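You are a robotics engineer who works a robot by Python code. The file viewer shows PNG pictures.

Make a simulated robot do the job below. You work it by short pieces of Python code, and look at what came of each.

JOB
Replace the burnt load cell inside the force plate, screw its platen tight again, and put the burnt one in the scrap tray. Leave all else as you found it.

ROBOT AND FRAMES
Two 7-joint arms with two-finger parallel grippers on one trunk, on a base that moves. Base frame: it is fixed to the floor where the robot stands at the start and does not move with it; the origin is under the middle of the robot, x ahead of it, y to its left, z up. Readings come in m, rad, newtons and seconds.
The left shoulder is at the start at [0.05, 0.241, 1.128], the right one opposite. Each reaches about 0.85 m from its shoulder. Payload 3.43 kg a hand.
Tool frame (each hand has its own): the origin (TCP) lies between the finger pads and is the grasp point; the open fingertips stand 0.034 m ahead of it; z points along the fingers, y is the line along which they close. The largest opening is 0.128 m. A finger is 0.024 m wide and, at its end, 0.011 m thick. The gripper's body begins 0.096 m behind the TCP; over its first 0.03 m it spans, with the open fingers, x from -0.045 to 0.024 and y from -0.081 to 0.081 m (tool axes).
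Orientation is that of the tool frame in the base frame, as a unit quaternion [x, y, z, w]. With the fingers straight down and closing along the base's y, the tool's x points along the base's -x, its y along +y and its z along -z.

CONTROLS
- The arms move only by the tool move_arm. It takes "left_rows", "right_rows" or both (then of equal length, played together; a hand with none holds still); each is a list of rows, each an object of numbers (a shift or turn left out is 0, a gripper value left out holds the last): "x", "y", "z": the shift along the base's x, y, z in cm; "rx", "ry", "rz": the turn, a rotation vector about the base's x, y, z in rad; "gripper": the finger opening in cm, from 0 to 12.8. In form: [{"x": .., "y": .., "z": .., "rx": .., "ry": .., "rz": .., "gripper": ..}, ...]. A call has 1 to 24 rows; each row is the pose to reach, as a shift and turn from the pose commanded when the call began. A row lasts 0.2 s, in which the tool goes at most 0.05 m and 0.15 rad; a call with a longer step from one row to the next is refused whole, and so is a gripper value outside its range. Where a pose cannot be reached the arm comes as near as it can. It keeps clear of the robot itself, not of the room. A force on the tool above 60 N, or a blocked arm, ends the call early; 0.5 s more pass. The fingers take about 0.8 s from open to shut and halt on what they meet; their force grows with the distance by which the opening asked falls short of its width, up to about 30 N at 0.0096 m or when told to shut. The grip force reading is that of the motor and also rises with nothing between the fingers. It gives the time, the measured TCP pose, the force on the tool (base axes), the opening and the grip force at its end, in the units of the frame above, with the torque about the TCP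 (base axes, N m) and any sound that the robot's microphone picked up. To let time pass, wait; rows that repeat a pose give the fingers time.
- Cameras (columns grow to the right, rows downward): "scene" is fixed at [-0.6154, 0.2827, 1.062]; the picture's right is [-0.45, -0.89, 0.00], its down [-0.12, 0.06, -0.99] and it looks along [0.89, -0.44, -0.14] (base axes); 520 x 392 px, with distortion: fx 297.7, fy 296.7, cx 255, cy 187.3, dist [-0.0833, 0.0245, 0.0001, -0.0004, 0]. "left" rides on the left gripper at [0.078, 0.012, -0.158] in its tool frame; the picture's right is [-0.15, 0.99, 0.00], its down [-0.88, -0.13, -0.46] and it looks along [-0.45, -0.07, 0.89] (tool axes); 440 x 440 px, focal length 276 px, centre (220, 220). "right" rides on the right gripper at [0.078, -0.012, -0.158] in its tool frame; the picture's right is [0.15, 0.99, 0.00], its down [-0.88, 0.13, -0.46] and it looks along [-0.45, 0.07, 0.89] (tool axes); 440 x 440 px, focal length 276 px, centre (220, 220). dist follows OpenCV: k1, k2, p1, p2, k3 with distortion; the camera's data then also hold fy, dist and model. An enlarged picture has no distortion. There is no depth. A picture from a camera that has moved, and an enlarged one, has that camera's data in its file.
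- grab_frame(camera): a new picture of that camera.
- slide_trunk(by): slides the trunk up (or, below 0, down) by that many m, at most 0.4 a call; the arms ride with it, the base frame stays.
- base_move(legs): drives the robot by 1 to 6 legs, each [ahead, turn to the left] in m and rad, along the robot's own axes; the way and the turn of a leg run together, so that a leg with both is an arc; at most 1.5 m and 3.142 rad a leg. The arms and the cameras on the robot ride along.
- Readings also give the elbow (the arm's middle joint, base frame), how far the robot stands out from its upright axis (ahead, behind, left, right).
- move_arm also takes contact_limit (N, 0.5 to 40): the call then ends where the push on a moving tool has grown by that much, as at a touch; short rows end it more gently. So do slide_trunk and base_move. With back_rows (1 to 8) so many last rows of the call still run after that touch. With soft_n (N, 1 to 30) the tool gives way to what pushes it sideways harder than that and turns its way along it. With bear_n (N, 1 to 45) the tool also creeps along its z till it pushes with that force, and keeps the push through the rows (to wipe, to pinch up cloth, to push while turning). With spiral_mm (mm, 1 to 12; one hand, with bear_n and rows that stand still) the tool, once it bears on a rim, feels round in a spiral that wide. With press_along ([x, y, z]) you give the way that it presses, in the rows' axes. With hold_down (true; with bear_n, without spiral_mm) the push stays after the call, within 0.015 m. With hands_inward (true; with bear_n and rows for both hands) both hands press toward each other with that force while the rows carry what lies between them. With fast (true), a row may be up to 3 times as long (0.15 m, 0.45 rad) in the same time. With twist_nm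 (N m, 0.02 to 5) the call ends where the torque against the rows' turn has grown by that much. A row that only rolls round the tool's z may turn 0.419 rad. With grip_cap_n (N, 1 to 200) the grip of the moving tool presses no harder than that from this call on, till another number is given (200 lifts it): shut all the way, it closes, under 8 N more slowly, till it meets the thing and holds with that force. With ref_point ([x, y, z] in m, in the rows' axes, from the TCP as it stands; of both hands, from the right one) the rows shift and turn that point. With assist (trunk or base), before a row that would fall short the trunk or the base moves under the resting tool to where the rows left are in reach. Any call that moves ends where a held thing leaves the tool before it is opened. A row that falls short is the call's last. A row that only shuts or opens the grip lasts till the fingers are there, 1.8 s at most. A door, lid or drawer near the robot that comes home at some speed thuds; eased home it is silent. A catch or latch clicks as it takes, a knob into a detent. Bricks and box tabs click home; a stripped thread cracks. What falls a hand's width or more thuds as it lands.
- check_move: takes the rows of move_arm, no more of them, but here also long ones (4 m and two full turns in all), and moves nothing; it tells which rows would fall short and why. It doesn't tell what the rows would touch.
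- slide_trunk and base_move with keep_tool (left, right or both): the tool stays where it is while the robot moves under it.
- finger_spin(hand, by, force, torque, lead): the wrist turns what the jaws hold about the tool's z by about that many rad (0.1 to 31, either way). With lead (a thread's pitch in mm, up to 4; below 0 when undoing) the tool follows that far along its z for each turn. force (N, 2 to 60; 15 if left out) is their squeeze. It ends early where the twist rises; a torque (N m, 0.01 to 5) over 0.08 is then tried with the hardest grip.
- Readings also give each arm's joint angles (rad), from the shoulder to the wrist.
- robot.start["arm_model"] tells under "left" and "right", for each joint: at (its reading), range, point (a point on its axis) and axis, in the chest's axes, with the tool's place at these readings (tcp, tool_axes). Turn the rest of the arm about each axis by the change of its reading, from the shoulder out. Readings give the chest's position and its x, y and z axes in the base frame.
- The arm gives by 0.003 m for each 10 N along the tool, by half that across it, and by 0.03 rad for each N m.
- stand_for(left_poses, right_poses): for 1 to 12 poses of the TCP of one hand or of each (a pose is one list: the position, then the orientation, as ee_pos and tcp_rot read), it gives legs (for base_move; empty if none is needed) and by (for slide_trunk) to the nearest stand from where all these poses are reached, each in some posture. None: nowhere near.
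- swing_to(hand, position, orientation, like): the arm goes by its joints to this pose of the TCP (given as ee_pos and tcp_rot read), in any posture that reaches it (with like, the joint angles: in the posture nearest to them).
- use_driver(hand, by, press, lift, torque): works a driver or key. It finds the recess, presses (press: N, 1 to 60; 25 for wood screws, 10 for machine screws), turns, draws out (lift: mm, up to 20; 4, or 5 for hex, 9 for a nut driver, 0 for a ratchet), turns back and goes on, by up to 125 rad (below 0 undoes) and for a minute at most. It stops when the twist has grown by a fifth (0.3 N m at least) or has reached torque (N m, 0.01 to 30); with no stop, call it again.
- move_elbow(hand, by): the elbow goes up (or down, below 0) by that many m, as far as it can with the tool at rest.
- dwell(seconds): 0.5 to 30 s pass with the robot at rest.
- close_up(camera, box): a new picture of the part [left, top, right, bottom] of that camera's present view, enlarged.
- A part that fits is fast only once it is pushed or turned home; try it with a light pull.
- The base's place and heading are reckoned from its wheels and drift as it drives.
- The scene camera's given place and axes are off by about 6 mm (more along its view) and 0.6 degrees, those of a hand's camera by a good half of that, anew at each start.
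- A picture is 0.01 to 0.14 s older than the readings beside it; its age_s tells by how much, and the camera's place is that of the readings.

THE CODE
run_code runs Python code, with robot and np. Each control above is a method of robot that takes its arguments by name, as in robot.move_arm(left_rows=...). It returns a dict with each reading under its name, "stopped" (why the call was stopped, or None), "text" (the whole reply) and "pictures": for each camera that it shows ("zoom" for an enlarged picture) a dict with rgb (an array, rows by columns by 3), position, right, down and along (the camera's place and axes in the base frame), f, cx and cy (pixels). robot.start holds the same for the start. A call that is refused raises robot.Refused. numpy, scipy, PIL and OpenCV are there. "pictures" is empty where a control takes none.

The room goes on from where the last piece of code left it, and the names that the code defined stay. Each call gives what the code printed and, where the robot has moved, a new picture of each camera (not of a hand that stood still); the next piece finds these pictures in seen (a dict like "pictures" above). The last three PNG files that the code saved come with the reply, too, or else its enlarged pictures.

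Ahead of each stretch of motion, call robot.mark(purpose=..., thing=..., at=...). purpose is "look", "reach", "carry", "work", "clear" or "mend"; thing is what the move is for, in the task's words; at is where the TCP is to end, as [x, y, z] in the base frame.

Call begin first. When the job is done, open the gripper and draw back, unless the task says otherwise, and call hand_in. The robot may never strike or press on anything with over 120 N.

Request:
begin()

```text
The code runs in /workdir/runs/start0.
clock: 0.0
left_ee_pos: [0.5151, 0.2418, 0.9834]
left_tcp_rot: [0.0, 1.0, 0.0, -0.001]
left_force: [-0.2, -0.7, 0.0]
left_ft_torque: [-0.02, 0.0, 0.0]
left_opening: 0.1277
left_grasp_force: 0.0
left_joint angles: [1.613, 0.721, -1.344, 1.494, -1.557, 1.827, -2.361]
left_elbow: [0.2945, 0.4335, 1.1441]
right_ee_pos: [0.4328, -0.0799, 0.9934]
right_tcp_rot: [-0.001, 1.0, 0.0, 0.0]
right_force: [-0.5, -0.3, -0.4]
right_ft_torque: [0.01, 0.04, 0.0]
right_opening: 0.1278
right_grasp_force: 0.0
right_joint angles: [1.681, 0.443, -1.386, 1.723, -1.435, 1.785, -1.84]
right_elbow: [0.3341, -0.356, 1.1663]
trunk travel left (down, up): [-0.299, 0.102]
robot x, y, heading: [-0.0003, -0.0003, 0.001]
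stands out: [0.564, 0.28, 0.5, 0.418]
chest position: [-0.0, 0.0008, 1.128]
chest axes: [[1.0, 0.0, 0.0], [0.0, 1.0, 0.0], [0.0, 0.0, 1.0]]
at 0 s; pictures: scene, right, left
```

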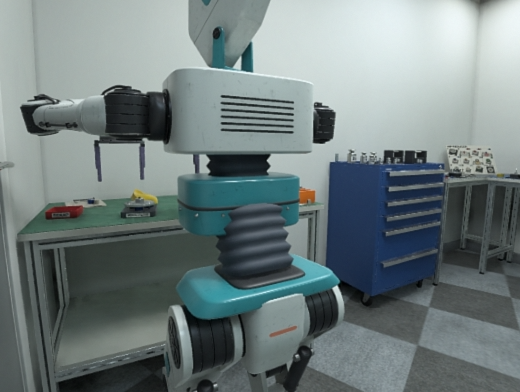

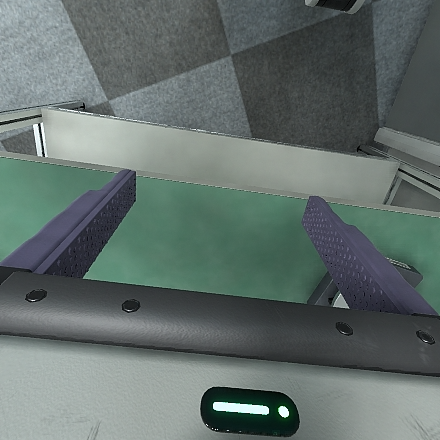

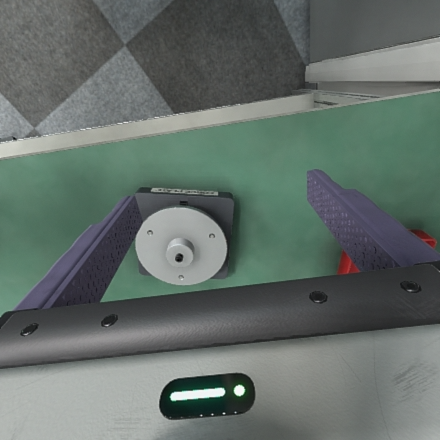

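```python
from PIL import Image
import json
print(robot.start.keys())
print(robot.start['text'])
for k,v in robot.start['pictures'].items():
    print(k, {a:b for a,b in v.items() if a!='rgb'})
print(json.dumps(robot.start['arm_model'],default=lambda o: np.array(o).tolist()))
r=robot.close_up(camera='scene', box=[20,160,190,260])
Image.fromarray(r['pictures']['zoom']['rgb']).save('a.png')
print(r['text'], {a:b for a,b in r['pictures']['zoom'].items() if a!='rgb'}, r['pictures']['zoom']['rgb'].shape)
r=robot.close_up(camera='left', box=[120,170,250,300])
Image.fromarray(r['pictures']['zoom']['rgb']).save('b.png')
r=robot.close_up(camera='scene', box=[270,160,350,230])
Image.fromarray(r['pictures']['zoom']['rgb']).save('c.png')
```

```text
dict_keys(['stopped', 'text', 'clock', 'left_ee_pos', 'left_tcp_rot', 'left_force', 'left_ft_torque', 'left_opening', 'left_grasp_force', 'left_joint angles', 'left_elbow', 'right_ee_pos', 'right_tcp_rot', 'right_force', 'right_ft_torque', 'right_opening', 'right_grasp_force', 'right_joint angles', 'right_elbow', 'trunk travel left (down, up)', 'robot x, y, heading', 'stands out', 'chest position', 'chest axes', 'pictures', 'arm_model'])
clock: 0.0
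left_ee_pos: [0.5151, 0.2418, 0.9834]
left_tcp_rot: [0.0, 1.0, 0.0, -0.001]
left_force: [-0.2, -0.7, 0.0]
left_ft_torque: [-0.02, 0.0, 0.0]
left_opening: 0.1277
left_grasp_force: 0.0
left_joint angles: [1.613, 0.721, -1.344, 1.494, -1.557, 1.827, -2.361]
left_elbow: [0.2945, 0.4335, 1.1441]
right_ee_pos: [0.4328, -0.0799, 0.9934]
right_tcp_rot: [-0.001, 1.0, 0.0, 0.0]
right_force: [-0.5, -0.3, -0.4]
right_ft_torque: [0.01, 0.04, 0.0]
right_opening: 0.1278
right_grasp_force: 0.0
right_joint angles: [1.681, 0.443, -1.386, 1.723, -1.435, 1.785, -1.84]
right_elbow: [0.3341, -0.356, 1.1663]
trunk travel left (down, up): [-0.299, 0.102]
robot x, y, heading: [-0.0003, -0.0003, 0.001]
stands out: [0.564, 0.28, 0.5, 0.418]
chest position: [-0.0, 0.0008, 1.128]
chest axes: [[1.0, 0.0, 0.0], [0.0, 1.0, 0.0], [0.0, 0.0, 1.0]]
scene {'position': array([-0.6154,  0.2827,  1.062 ]), 'right': array([-0.4464, -0.8948,  0.    ]), 'down': array([-0.1217,  0.0607, -0.9907]), 'along': array([ 0.8865, -0.4422, -0.1361]), 'f': 297.7, 'cx': 255.0, 'cy': 187.3, 'fy': 296.7, 'dist': array([-0.0833,  0.0245,  0.0001, -0.0004,  0.    ]), 'model': 'radial', 'age_s': 0.033}
right {'position': array([ 0.3568, -0.0906,  1.1524]), 'right': array([-1.461e-01,  9.892e-01,  2.000e-04]), 'down': array([0.8809, 0.13  , 0.4551]), 'along': array([ 0.4502,  0.0667, -0.8904]), 'f': 276.2, 'cx': 220.0, 'cy': 220.0, 'age_s': 0.035}
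left {'position': array([0.4382, 0.2531, 1.1411]), 'right': array([ 0.1458,  0.9893, -0.0013]), 'down': array([ 0.8802, -0.1291,  0.4567]), 'along': array([ 0.4517, -0.0678, -0.8897]), 'f': 276.2, 'cx': 220.0, 'cy': 220.0, 'age_s': 0.014}
{"left": {"at": [1.61321, 0.72065, -1.34408, 1.49453, -1.55771, 1.82719, -2.36143], "range": [[-1.15192, 2.96706], [-0.40143, 2.56563], [-2.56563, 2.56563], [0.03491, 2.51327], [-2.86234, 2.86234], [-2.00713, 2.00713], [-3.00197, 3.00197]], "point": [[0.05, 0.1768, 0.0], [0.05, 0.2412, 0.0], [0.1198, 0.3025, 0.003], [0.2954, 0.431, 0.0149], [0.3755, 0.3801, 0.0395], [0.5158, 0.2414, 0.0912], [0.5158, 0.2414, 0.0362]], "axis": [[0.0, -1.0, 0.0], [-0.0424, 0.0, 0.9991], [-0.7508, -0.6598, -0.0319], [0.1895, -0.1689, -0.9672], [-0.6881, 0.6798, -0.2536], [0.7028, 0.7114, -0.0002], [0.0001, 0.0001, 1.0]], "slides": [false, false, false, false, false, false, false], "tcp": [0.5158, 0.2413, -0.1448], "tool_axes": [[-1.0, -0.0007, 0.0001], [-0.0007, 1.0, -0.0001], [-0.0001, -0.0001, -1.0]]}, "right": {"at": [1.68093, 0.44419, -1.38492, 1.72177, -1.43414, 1.78477, -1.83975], "range": [[-1.15192, 2.96706], [-0.40143, 2.56563], [-2.56563, 2.56563], [0.03491, 2.51327], [-2.86234, 2.86234], [-2.00713, 2.00713], [-3.00197, 3.00197]], "point": [[0.05, -0.1767, 0.0], [0.05, -0.2411, 0.0], [0.1335, -0.2811, 0.0092], [0.3362, -0.3566, 0.0353], [0.3801, -0.272, 0.0584], [0.4331, -0.0798, 0.1017], [0.4331, -0.0798, 0.0467]], "axis": [[0.0, -1.0, 0.0], [0.1098, 0.0, -0.9939], [0.8975, -0.4296, 0.0992], [-0.1868, -0.1668, 0.9681], [0.2598, 0.942, 0.2125], [-0.964, 0.2657, 0.0005], [-0.0005, 0.0003, -1.0]], "slides": [false, false, false, false, false, false, false], "tcp": [0.433, -0.0797, -0.1343], "tool_axes": [[-1.0, 0.0001, 0.0005], [0.0001, 1.0, 0.0003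], [-0.0005, 0.0003, -1.0]]}}
2.87 times; it has an f, cx and cy of its own {'position': array([-0.6154,  0.2827,  1.062 ]), 'right': array([-0.4464, -0.8948,  0.    ]), 'down': array([-0.1217,  0.0607, -0.9907]), 'along': array([ 0.8865, -0.4422, -0.1361]), 'f': 853.2, 'cx': 707.0, 'cy': 127.0, 'age_s': 0.033} (392, 520, 3)
at 0 s; pictures: a.png, b.png, c.png
```

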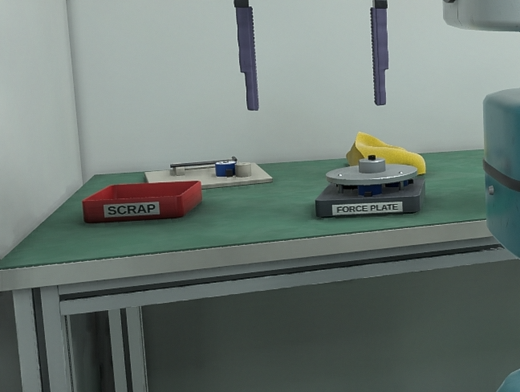

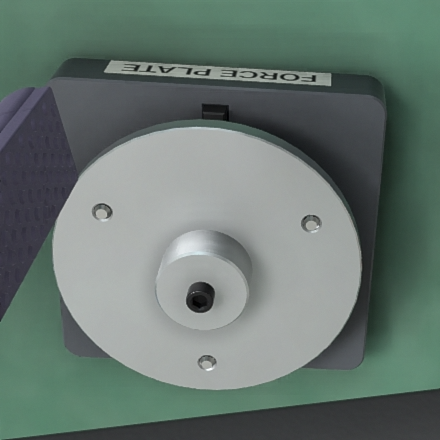

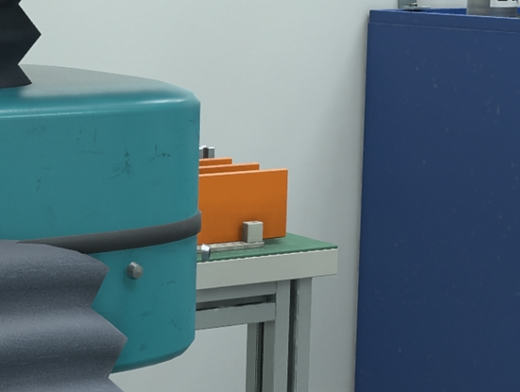

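```python
def zoom(cam, box, fn=None, up=2):
    r=robot.close_up(camera=cam, box=box)
    p=r['pictures']['zoom']
    if fn:
        im=Image.fromarray(p['rgb']); im=im.resize((im.width*up,im.height*up),Image.LANCZOS); im.save(fn)
    print(r['text'], p['f'],p['cx'],p['cy'],p['rgb'].shape)
    return p
zs1=zoom('scene',[55,185,115,225],'a.png')
zs2=zoom('scene',[110,185,170,225],'b.png')
zl1=zoom('left',[150,220,210,280],'c.png')
```

```text
8.03 times; it has an f, cx and cy of its own 2390.9 1664.2 48.0 (392, 520, 3)
8.34 times; it has an f, cx and cy of its own 2482.0 1232.8 44.8 (392, 520, 3)
7.33 times; it has an f, cx and cy of its own 2025.3 513.3 0.0 (440, 440, 3)
at 0 s; pictures: a.png, b.png, c.png
```

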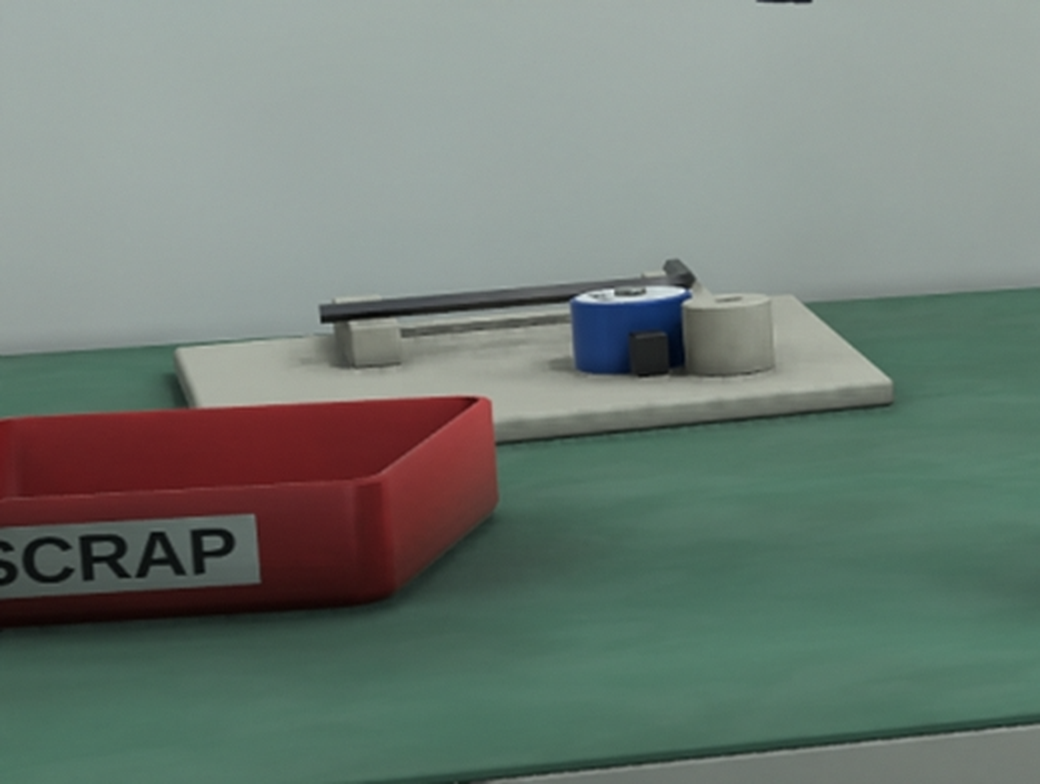

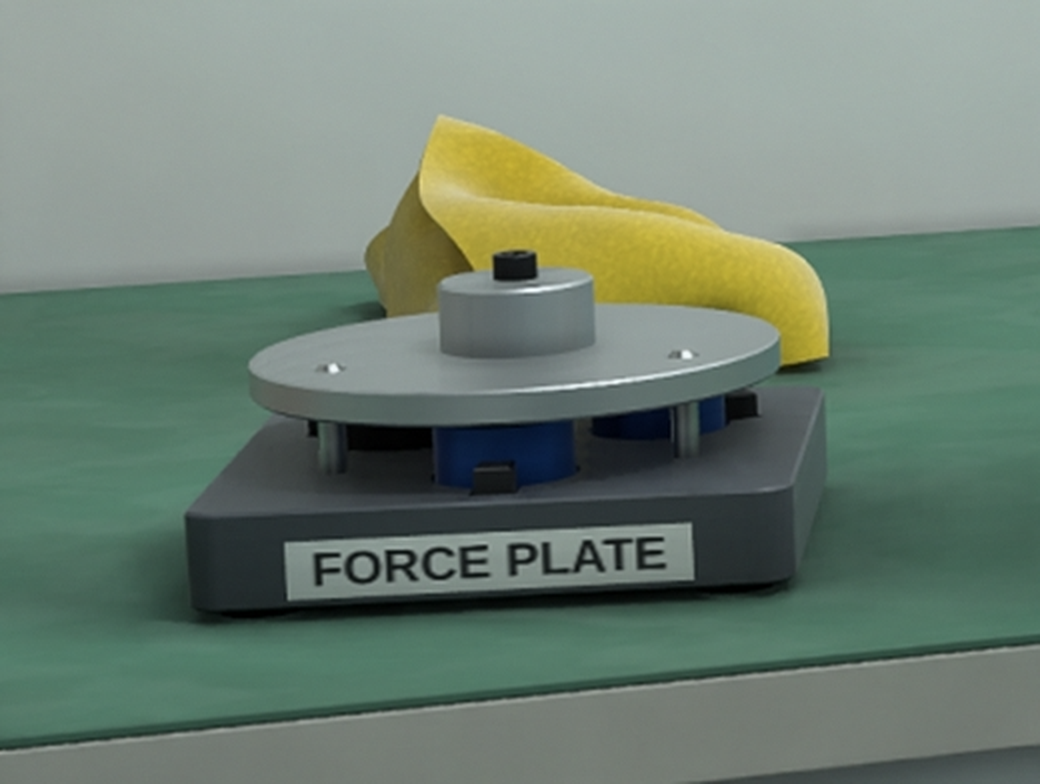

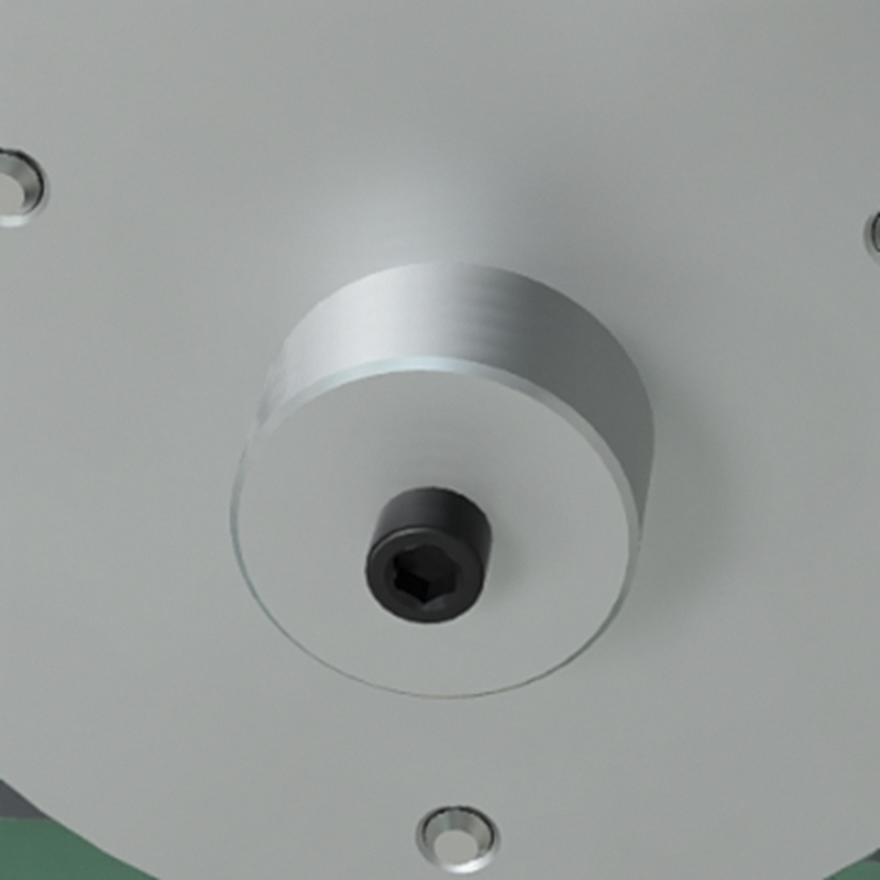

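```python
from scipy.spatial.transform import Rotation as R
np.set_printoptions(precision=4,suppress=True)
def ray(p,u,v,up=1):
    u=u/up; v=v/up
    d=p['right']*(u-p['cx'])/p['f']+p['down']*(v-p['cy'])/p.get('fy',p['f'])+p['along']
    return np.array(p['position']),d/np.linalg.norm(d)
def tri(*rays):
    A=np.zeros((3,3));b=np.zeros(3)
    for o,d in rays:
        M=np.eye(3)-np.outer(d,d);A+=M;b+=M@o
    x=np.linalg.solve(A,b)
    return x,[round(float(np.linalg.norm((np.eye(3)-np.outer(d,d))@(x-o))),4) for o,d in rays]
def onz(r,z):
    o,d=r; return o+d*(z-o[2])/d[2]
def proj(p,X,up=1):
    d=np.array(X)-p['position']; z=d@p['along']
    return np.array([p['cx']+p['f']*(d@p['right'])/z,p['cy']+p.get('fy',p['f'])*(d@p['down'])/z])*up
print('screw',tri(ray(zs2,515,254,2),ray(zl1,426,575,2)))
zl0=zoom('left',[120,170,250,300],'a.png')
print('pinL',tri(ray(zs2,331,368,2),ray(zl0,311,224)))
print('pinR',tri(ray(zs2,683,353,2),ray(zl0,102,212)))
print('corner FL top',tri(ray(zs2,190,516,2),ray(zl0,384,98)))
print('corner FR top',tri(ray(zs2,790,490,2),ray(zl0,52,77)))
```

```text
screw (array([0.6241, 0.177 , 0.8646]), [0.0019, 0.0019])
3.38 times; it has an f, cx and cy of its own 934.8 338.5 169.2 (440, 440, 3)
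pinL (array([0.6106, 0.219 , 0.8429]), [0.0019, 0.0019])
pinR (array([0.594 , 0.1441, 0.8433]), [0.002, 0.002])
corner FL top (array([0.575 , 0.2514, 0.8183]), [0.0018, 0.0018])
corner FR top (array([0.5492, 0.1292, 0.8172]), [0.0002, 0.0002])
at 0 s; pictures: a.png
```

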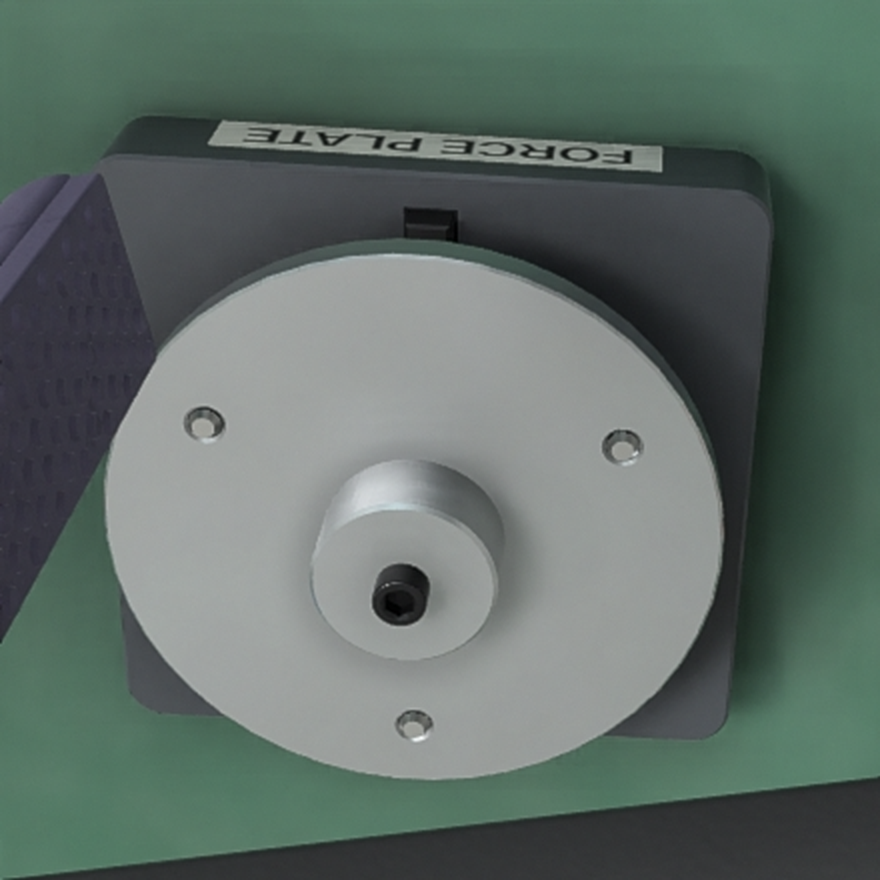

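```python
def atxy(r,xy):
    o,d=r; t=((np.array(xy)-o[:2])@d[:2])/(d[:2]@d[:2]); return o+t*d
print('bottom FL',atxy(ray(zs2,200,611,2),[0.575,0.2514]), 'foot',atxy(ray(zs2,235,619,2),[0.578,0.243]))
print('bottom FR',atxy(ray(zs2,790,583,2),[0.549,0.129]), atxy(ray(zs2,760,592,2),[0.552,0.135]))
print('knob top',atxy(ray(zs2,515,278,2),[0.624,0.177]),'knob base front',atxy(ray(zs2,515,358,2),[0.607,0.178]))
print('platen front top',atxy(ray(zs2,515,393,2),[0.566,0.182]),atxy(ray(zs2,515,420,2),[0.566,0.182]))
for zt in (0.79,0.795):
    print('zt',zt)
    for n,(u,v,dz) in dict(boardFR=(892,404,0),boardFRtop=(892,381,0.006),boardBR=(793,296,0.006),boardBL=(176,348,0.006),cellfront=(630,374,0.006),pegfront=(730,374,0.006),block=(375,366,0.006),trayFR=(390,600,0),trayBR=(497,510,0)).items():
        print(n,onz(ray(zs1,u,v,2),zt+dz))
zs0=zoom('scene',[10,170,190,260],'a.png')
zl2=zoom('left',[320,200,440,320],'b.png')
zr2=zoom('right',[300,220,440,360],'c.png')
```

```text
bottom FL [0.575  0.2524 0.7967] foot [0.5781 0.2453 0.7934]
bottom FR [0.5492 0.1303 0.7955] [0.5522 0.1366 0.7934]
knob top [0.6242 0.1792 0.8584] knob base front [0.6073 0.1815 0.8423]
platen front top [0.5663 0.1853 0.8416] [0.5663 0.1856 0.8354]
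zt 0.79
boardFR [0.8896 0.3067 0.79  ]
boardFRtop [0.8931 0.3063 0.796 ]
boardBR [1.0598 0.3348 0.796 ]
boardBL [1.0435 0.4958 0.796 ]
cellfront [0.9382 0.3737 0.796 ]
pegfront [0.9254 0.348  0.796 ]
block [0.9849 0.4404 0.796 ]
trayFR [0.6828 0.4117 0.79  ]
trayBR [0.7825 0.3966 0.79  ]
zt 0.795
boardFR [0.8619 0.3062 0.795 ]
boardFRtop [0.8648 0.3059 0.801 ]
boardBR [1.0283 0.3338 0.801 ]
boardBL [1.0123 0.4918 0.801 ]
cellfront [0.909 0.372 0.801]
pegfront [0.8965 0.3468 0.801 ]
block [0.9548 0.4375 0.801 ]
trayFR [0.659  0.4093 0.795 ]
trayBR [0.7568 0.3945 0.795 ]
2.70 times; it has an f, cx and cy of its own 803.0 696.0 116.7 (392, 520, 3)
3.67 times; it has an f, cx and cy of its own 1012.7 -366.7 73.3 (440, 440, 3)
3.14 times; it has an f, cx and cy of its own 868.0 -251.4 0.0 (440, 440, 3)
at 0 s; pictures: a.png, b.png, c.png
```

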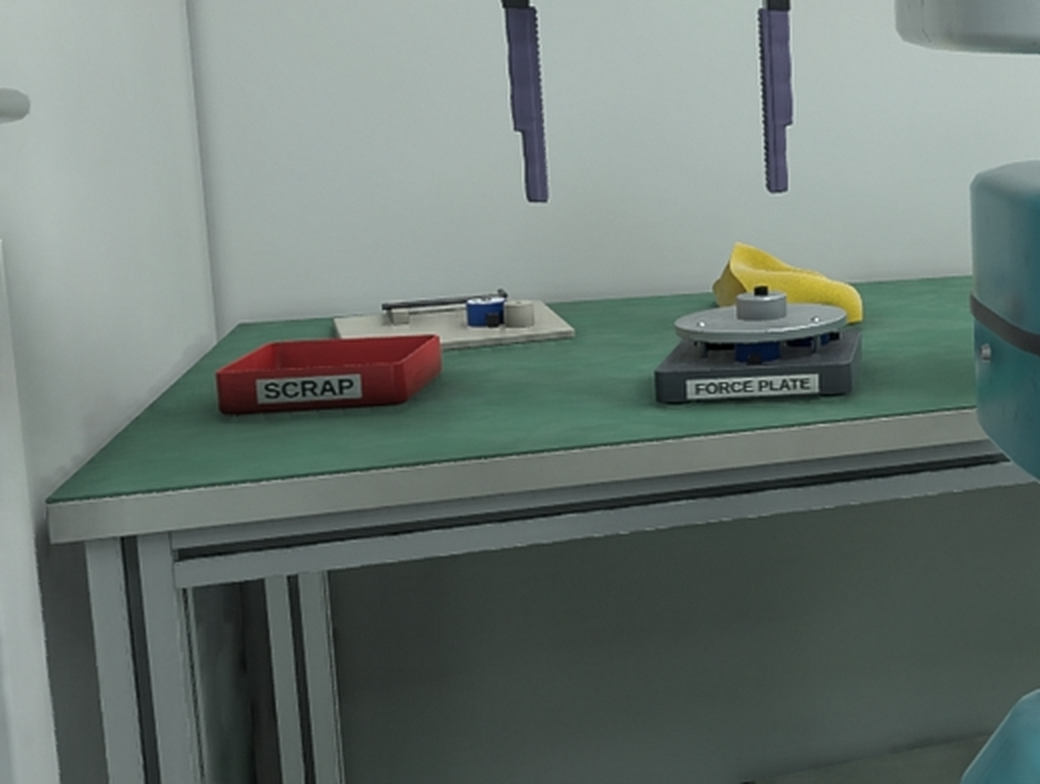

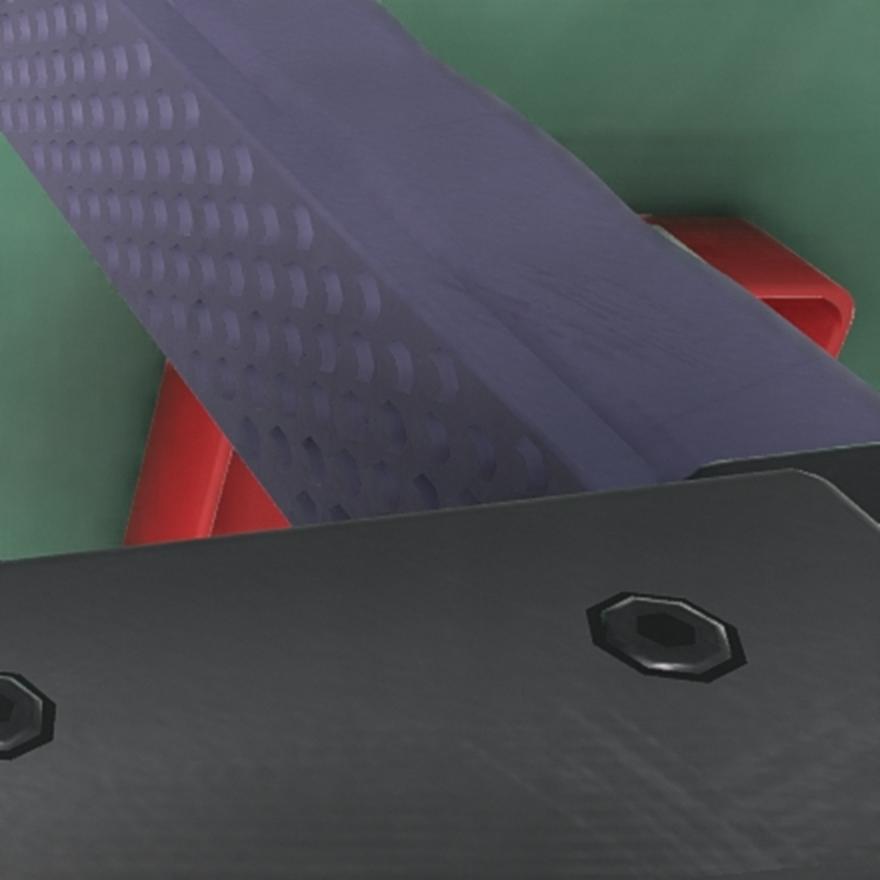

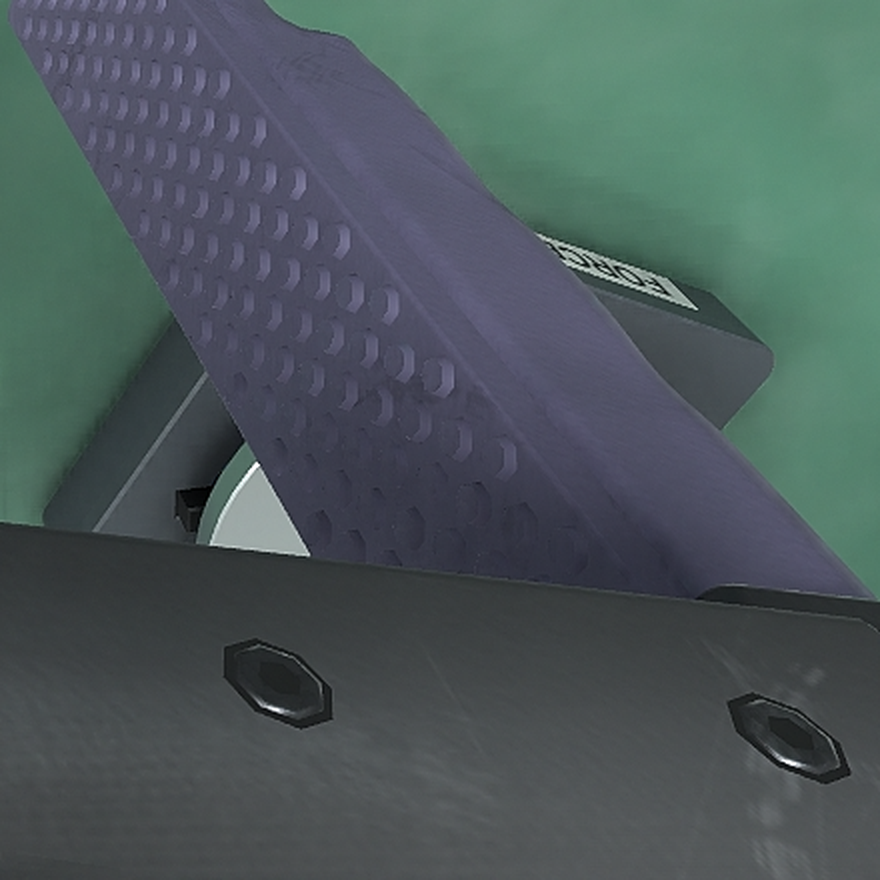

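```python
P0=robot.start['pictures']
for uv in [(0,160),(220,125),(439,92)]:
    print('left edge',onz(ray(P0['left'],*uv),0.793))
for uv in [(0,157),(220,185),(439,216)]:
    print('right edge',onz(ray(P0['right'],*uv),0.793))
for n,uv in dict(FL=(48,501),BL=(240,322),F=(960,408),B=(960,276),trayFL=(222,414),trayFR=(408,403),cloth=(860,322),cloth2=(716,305)).items():
    print(n,onz(ray(zs0,*uv,2),0.793))
print('tray FL top',tri(ray(zs0,219,374,2),ray(zl2,850,297,2)))
print('plate FL top',tri(ray(zr2,772,355,2),ray(zl0,768,205,2)))
Image.fromarray(P0['left']['rgb']).resize((880,880),Image.LANCZOS).save('a.png')
Image.fromarray(P0['right']['rgb']).resize((880,880),Image.LANCZOS).save('b.png')
Image.fromarray(P0['scene']['rgb']).resize((1040,784),Image.LANCZOS).save('c.png')
dn=[0,1,0,0]
print(robot.stand_for(left_poses=[[0.97,0.40,0.845]+dn])['text'])
print(robot.stand_for(left_poses=[[0.93,0.37,0.84]+dn])['text'])
print(robot.stand_for(left_poses=[[0.97,0.40,0.845]+dn,[0.624,0.177,0.86]+dn])['text'])
```

```text
left edge [ 0.4891 -0.0386  0.793 ]
left edge [0.4877 0.2453 0.793 ]
left edge [0.4885 0.4983 0.793 ]
right edge [ 0.489 -0.362  0.793]
right edge [ 0.4851 -0.0716  0.793 ]
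right edge [0.4857 0.2497 0.793 ]
FL [0.4919 0.5656 0.793 ]
BL [1.0768 0.569  0.793 ]
F [0.4806 0.0677 0.793 ]
B [ 1.0468 -0.0485  0.793 ]
trayFL [0.6867 0.518  0.793 ]
trayFR [0.6665 0.4084 0.793 ]
cloth [0.8338 0.0818 0.793 ]
cloth2 [0.9797 0.1889 0.793 ]
tray FL top (array([0.6737, 0.514 , 0.8221]), [0.0014, 0.0014])
plate FL top (array([0.5746, 0.2496, 0.8216]), [0.0007, 0.0007])
legs: None
by: None
legs: [[0.0, 0.983], [0.2704, 0.0], [0.0, -2.03]]
by: 0.0
legs: None
by: None
at 0 s; pictures: scene, a.png, b.png, c.png
```

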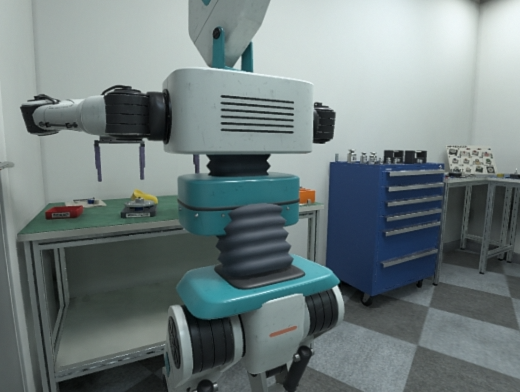

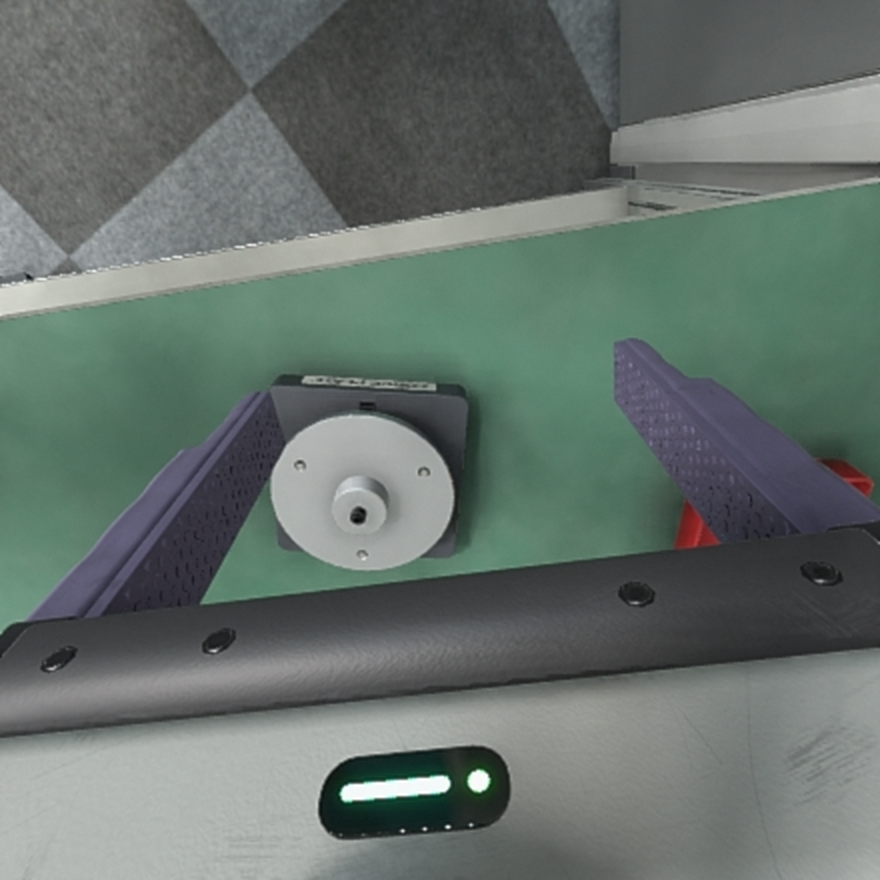

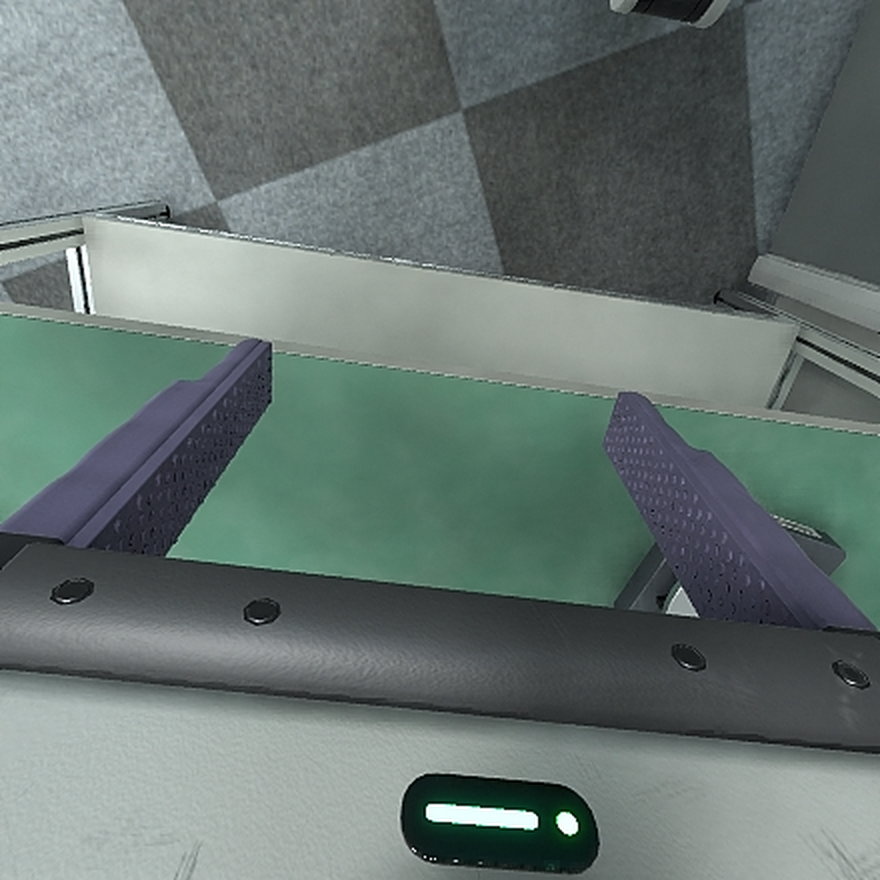

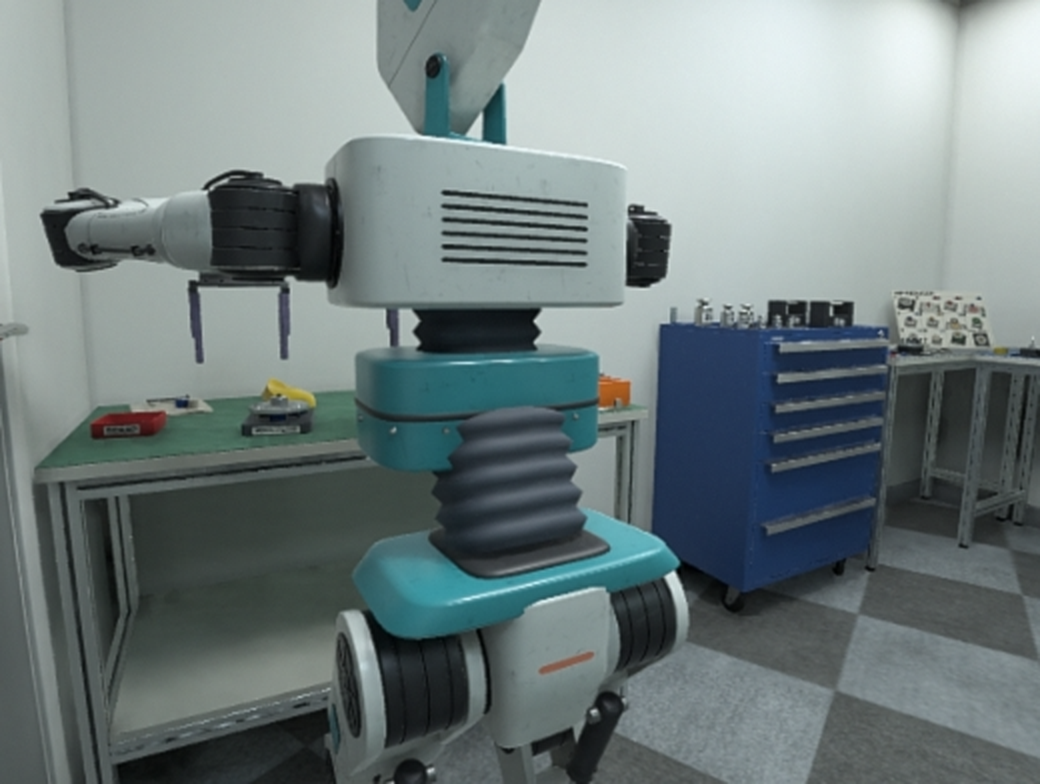

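```python
for z in (0,0.08,0.2,0.4,0.6,0.8):
    print('wheel',z,onz(ray(P0['right'],700,27,2),z),onz(ray(P0['right'],615,10,2),z))
print('door frame foot',onz(ray(P0['left'],611,163,2),0),onz(ray(P0['left'],611,130,2),0),onz(ray(P0['left'],620,0,2),0))
print('door frame foot',onz(ray(P0['right'],750,280,2),0),onz(ray(P0['right'],765,255,2),0),onz(ray(P0['right'],865,0,2),0))
print('leg',onz(ray(P0['right'],718,297,2),0),onz(ray(P0['right'],168,212,2),0))
zoom('right',[280,0,400,120],'a.png')
zoom('scene',[0,100,120,390],'b.png')
zoom('scene',[78,193,106,211],'c.png')
AM=robot.start['arm_model']
def fk(hand,q,allp=False):
    m=AM[hand]; Rm=np.eye(3); t=np.zeros(3); pts=[]
    for i in range(7):
        p=np.array(m['point'][i]); a=np.array(m['axis'][i]); a=a/np.linalg.norm(a)
        pts.append(Rm@p+t)
        Ri=R.from_rotvec(a*(q[i]-m['at'][i])).as_matrix()
        t=t+Rm@(p-Ri@p); Rm=Rm@Ri
    P=Rm@np.array(m['tcp'])+t; A=Rm@np.array(m['tool_axes']).T
    return (P,A,pts) if allp else (P,A)
for h in ('left','right'):
    P,A,pts=fk(h,[0,0,0,0.035,0,0,0],True); print(h,P,A,np.array(pts))
    for q4 in (0.035,0.2,0.4,0.6,0.8,1.5,2.5):
        P,A,pts=fk(h,[0,0,0,q4,0,0,0],True); print(q4,np.linalg.norm(pts[5]-pts[1]))
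```

```text
wheel 0 [0.0972 0.3169 0.    ] [0.0959 0.1676 0.    ]
wheel 0.08 [0.1153 0.2886 0.08  ] [0.114  0.1497 0.08  ]
wheel 0.2 [0.1423 0.2461 0.2   ] [0.1412 0.1228 0.2   ]
wheel 0.4 [0.1873 0.1754 0.4   ] [0.1864 0.078  0.4   ]
wheel 0.6 [0.2324 0.1047 0.6   ] [0.2317 0.0332 0.6   ]
wheel 0.8 [0.2774 0.034  0.8   ] [ 0.277  -0.0116  0.8   ]
door frame foot [0.4947 0.5622 0.    ] [0.4411 0.5626 0.    ] [0.2545 0.5783 0.    ]
door frame foot [0.4843 0.568  0.    ] [0.4333 0.5782 0.    ] [0.0221 0.5756 0.    ]
leg [0.5267 0.5163 0.    ] [ 0.5262 -0.5972  0.    ]
3.67 times; it has an f, cx and cy of its own 1012.7 -220.0 806.7 (440, 440, 3)
1.26 times; it has an f, cx and cy of its own 375.2 373.3 116.7 (392, 520, 3)
14.04 times; it has an f, cx and cy of its own 4179.7 2603.8 -16.8 (392, 520, 3)
left [ 0.0688  0.241  -0.8462] [[-0.9994  0.      0.0351]
 [-0.      1.     -0.0002]
 [-0.0351 -0.0002 -0.9994]] [[ 0.05    0.1768  0.    ]
 [ 0.05    0.2412  0.    ]
 [ 0.05    0.2412 -0.0929]
 [ 0.0701  0.2411 -0.3099]
 [ 0.0534  0.2411 -0.4065]
 [ 0.0605  0.2411 -0.6104]
 [ 0.0625  0.2411 -0.6653]]
0.035 0.6104606717956159
0.2 0.610811098935961
0.4 0.6056687975554923
0.6 0.5944765423105344
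0.8 0.577346260390074
1.5 0.4736163327421896
2.5 0.23056670058802028
right [ 0.0687 -0.241  -0.8464] [[-0.9994  0.0001  0.035 ]
 [ 0.0001  1.     -0.    ]
 [-0.035  -0.     -0.9994]] [[ 0.05   -0.1767  0.    ]
 [ 0.05   -0.2411  0.    ]
 [ 0.05   -0.2411 -0.093 ]
 [ 0.0699 -0.2411 -0.31  ]
 [ 0.0533 -0.2411 -0.4066]
 [ 0.0604 -0.2411 -0.6105]
 [ 0.0624 -0.2411 -0.6655]]
0.035 0.6106330451418119
0.2 0.6109627975006248
0.4 0.6057940468710112
0.6 0.5945740694050015
0.8 0.5774150682631475
1.5 0.47358093438469057
2.5 0.23039171635691572
at 0 s; pictures: a.png, b.png, c.png
```

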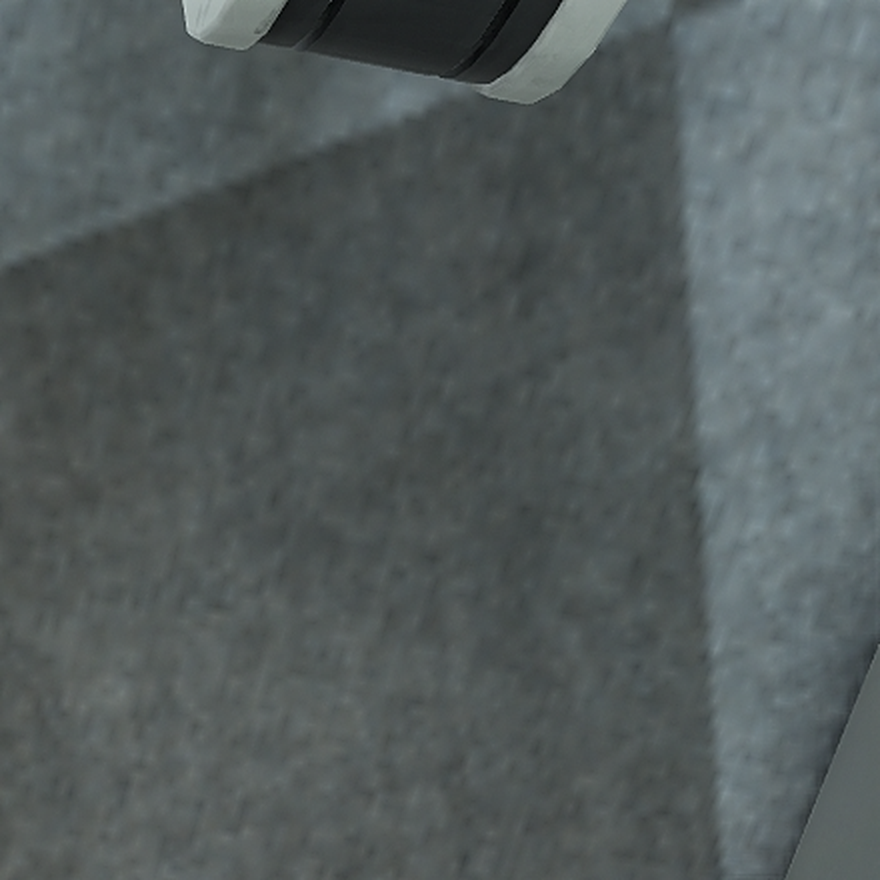

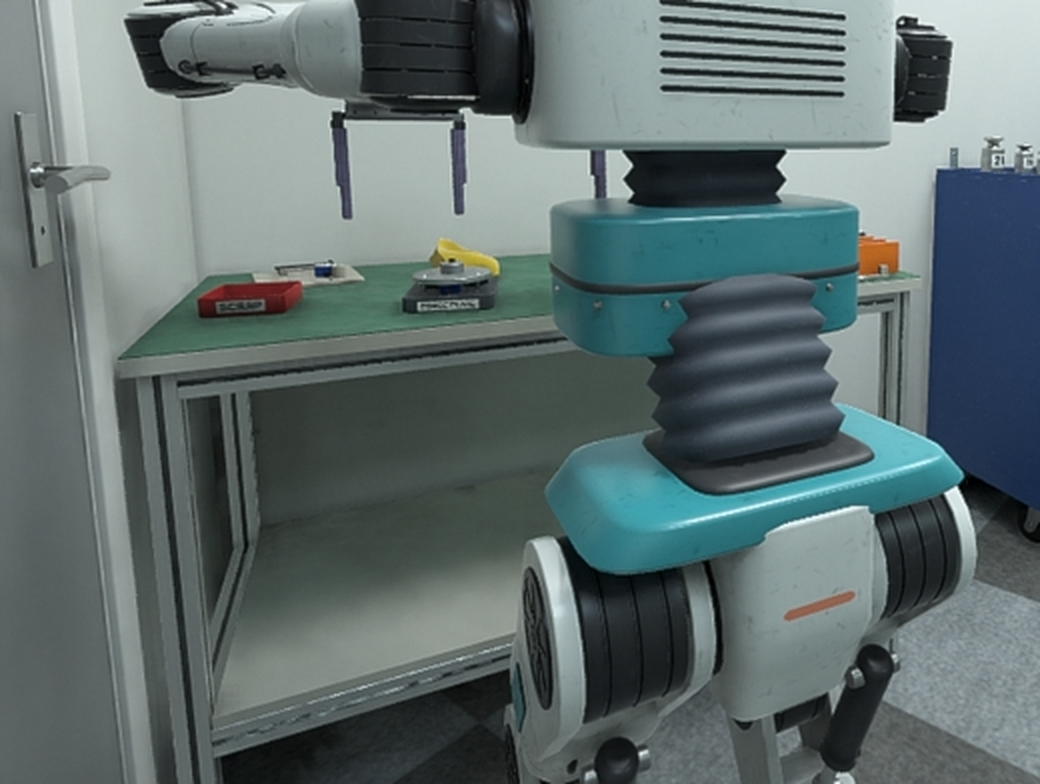

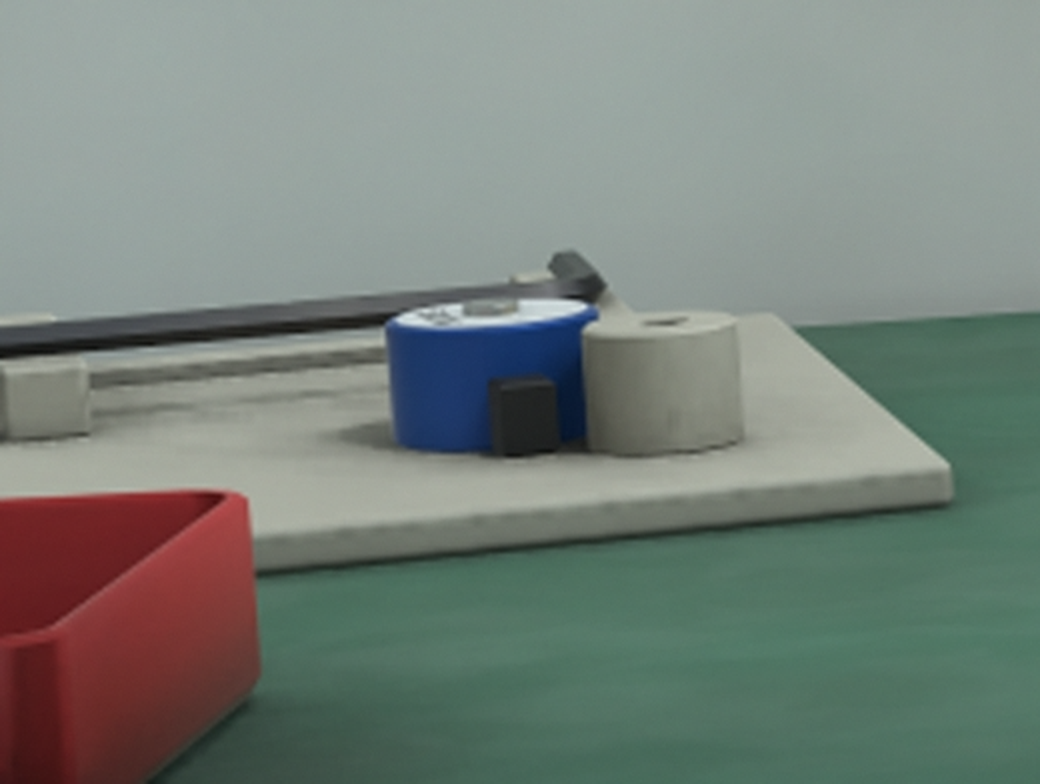

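```python
import cv2
def sray(u,v,up=2,p=None):
    p=p or P0['scene']
    K=np.array([[p['f'],0,p['cx']],[0,p['fy'],p['cy']],[0,0,1]])
    x,y=cv2.undistortPoints(np.array([[[u/up,v/up]]],float),K,p['dist'])[0,0]
    d=p['right']*x+p['down']*y+p['along']; return p['position'],d/np.linalg.norm(d)
def sym(r1,r2):
    M=np.array([1,-1,1]); return tri(r1,(r2[0]*M,r2[1]*M))
def ony(r,y):
    o,d=r; return o+d*(y-o[1])/d[1]
print('vent',sym(sray(443,192),sray(587,205)))
print('hipcover back',sym(sray(425,600),sray(670,545)))
print('tealbox screws',sym(sray(448,430),sray(585,412)))
zz=zoom('scene',[0,100,120,390])
print('handle',ony(ray(zz,35,175,2),0.578),ony(ray(zz,108,174,2),0.52),ony(ray(zz,50,183,2),0.52))
zb=zoom('scene',[140,150,370,392],'a.png')
def endpose(legs):
    x=y=h=0
    for a,t in legs:
        n=100
        for i in range(n):
            h+=t/n/2; x+=a/n*np.cos(h); y+=a/n*np.sin(h); h+=t/n/2
    return np.array([x,y,h])
for X in (0.75,0.8,0.85,0.88,0.92,0.96,1.0):
    r=robot.stand_for(left_poses=[[X,0.2,0.87]+dn],right_poses=[[X,-0.2,0.87]+dn])
    print(X,r['legs'],r['by'],endpose(r['legs']) if r['legs'] else None)
```

```text
vent (array([-0.0699,  0.0816,  1.1572]), [0.0008, 0.0008])
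hipcover back (array([-0.1575,  0.1358,  0.7979]), [0.0018, 0.0018])
tealbox screws (array([-0.0733,  0.081 ,  0.9293]), [0.0018, 0.0018])
1.26 times; it has an f, cx and cy of its own 375.2 373.3 116.7 (392, 520, 3)
handle [0.3547 0.578  1.0186] [0.3475 0.52   1.0185] [0.1928 0.52   1.0191]
1.55 times; it has an f, cx and cy of its own 460.5 259.7 58.6 (392, 520, 3)
0.75 [[0.15, 0.0]] 0.0 [0.15 0.   0.  ]
0.8 None None None
0.85 None None None
0.88 None None None
0.92 None None None
0.96 None None None
1.0 None None None
at 0 s; pictures: scene, a.png
```

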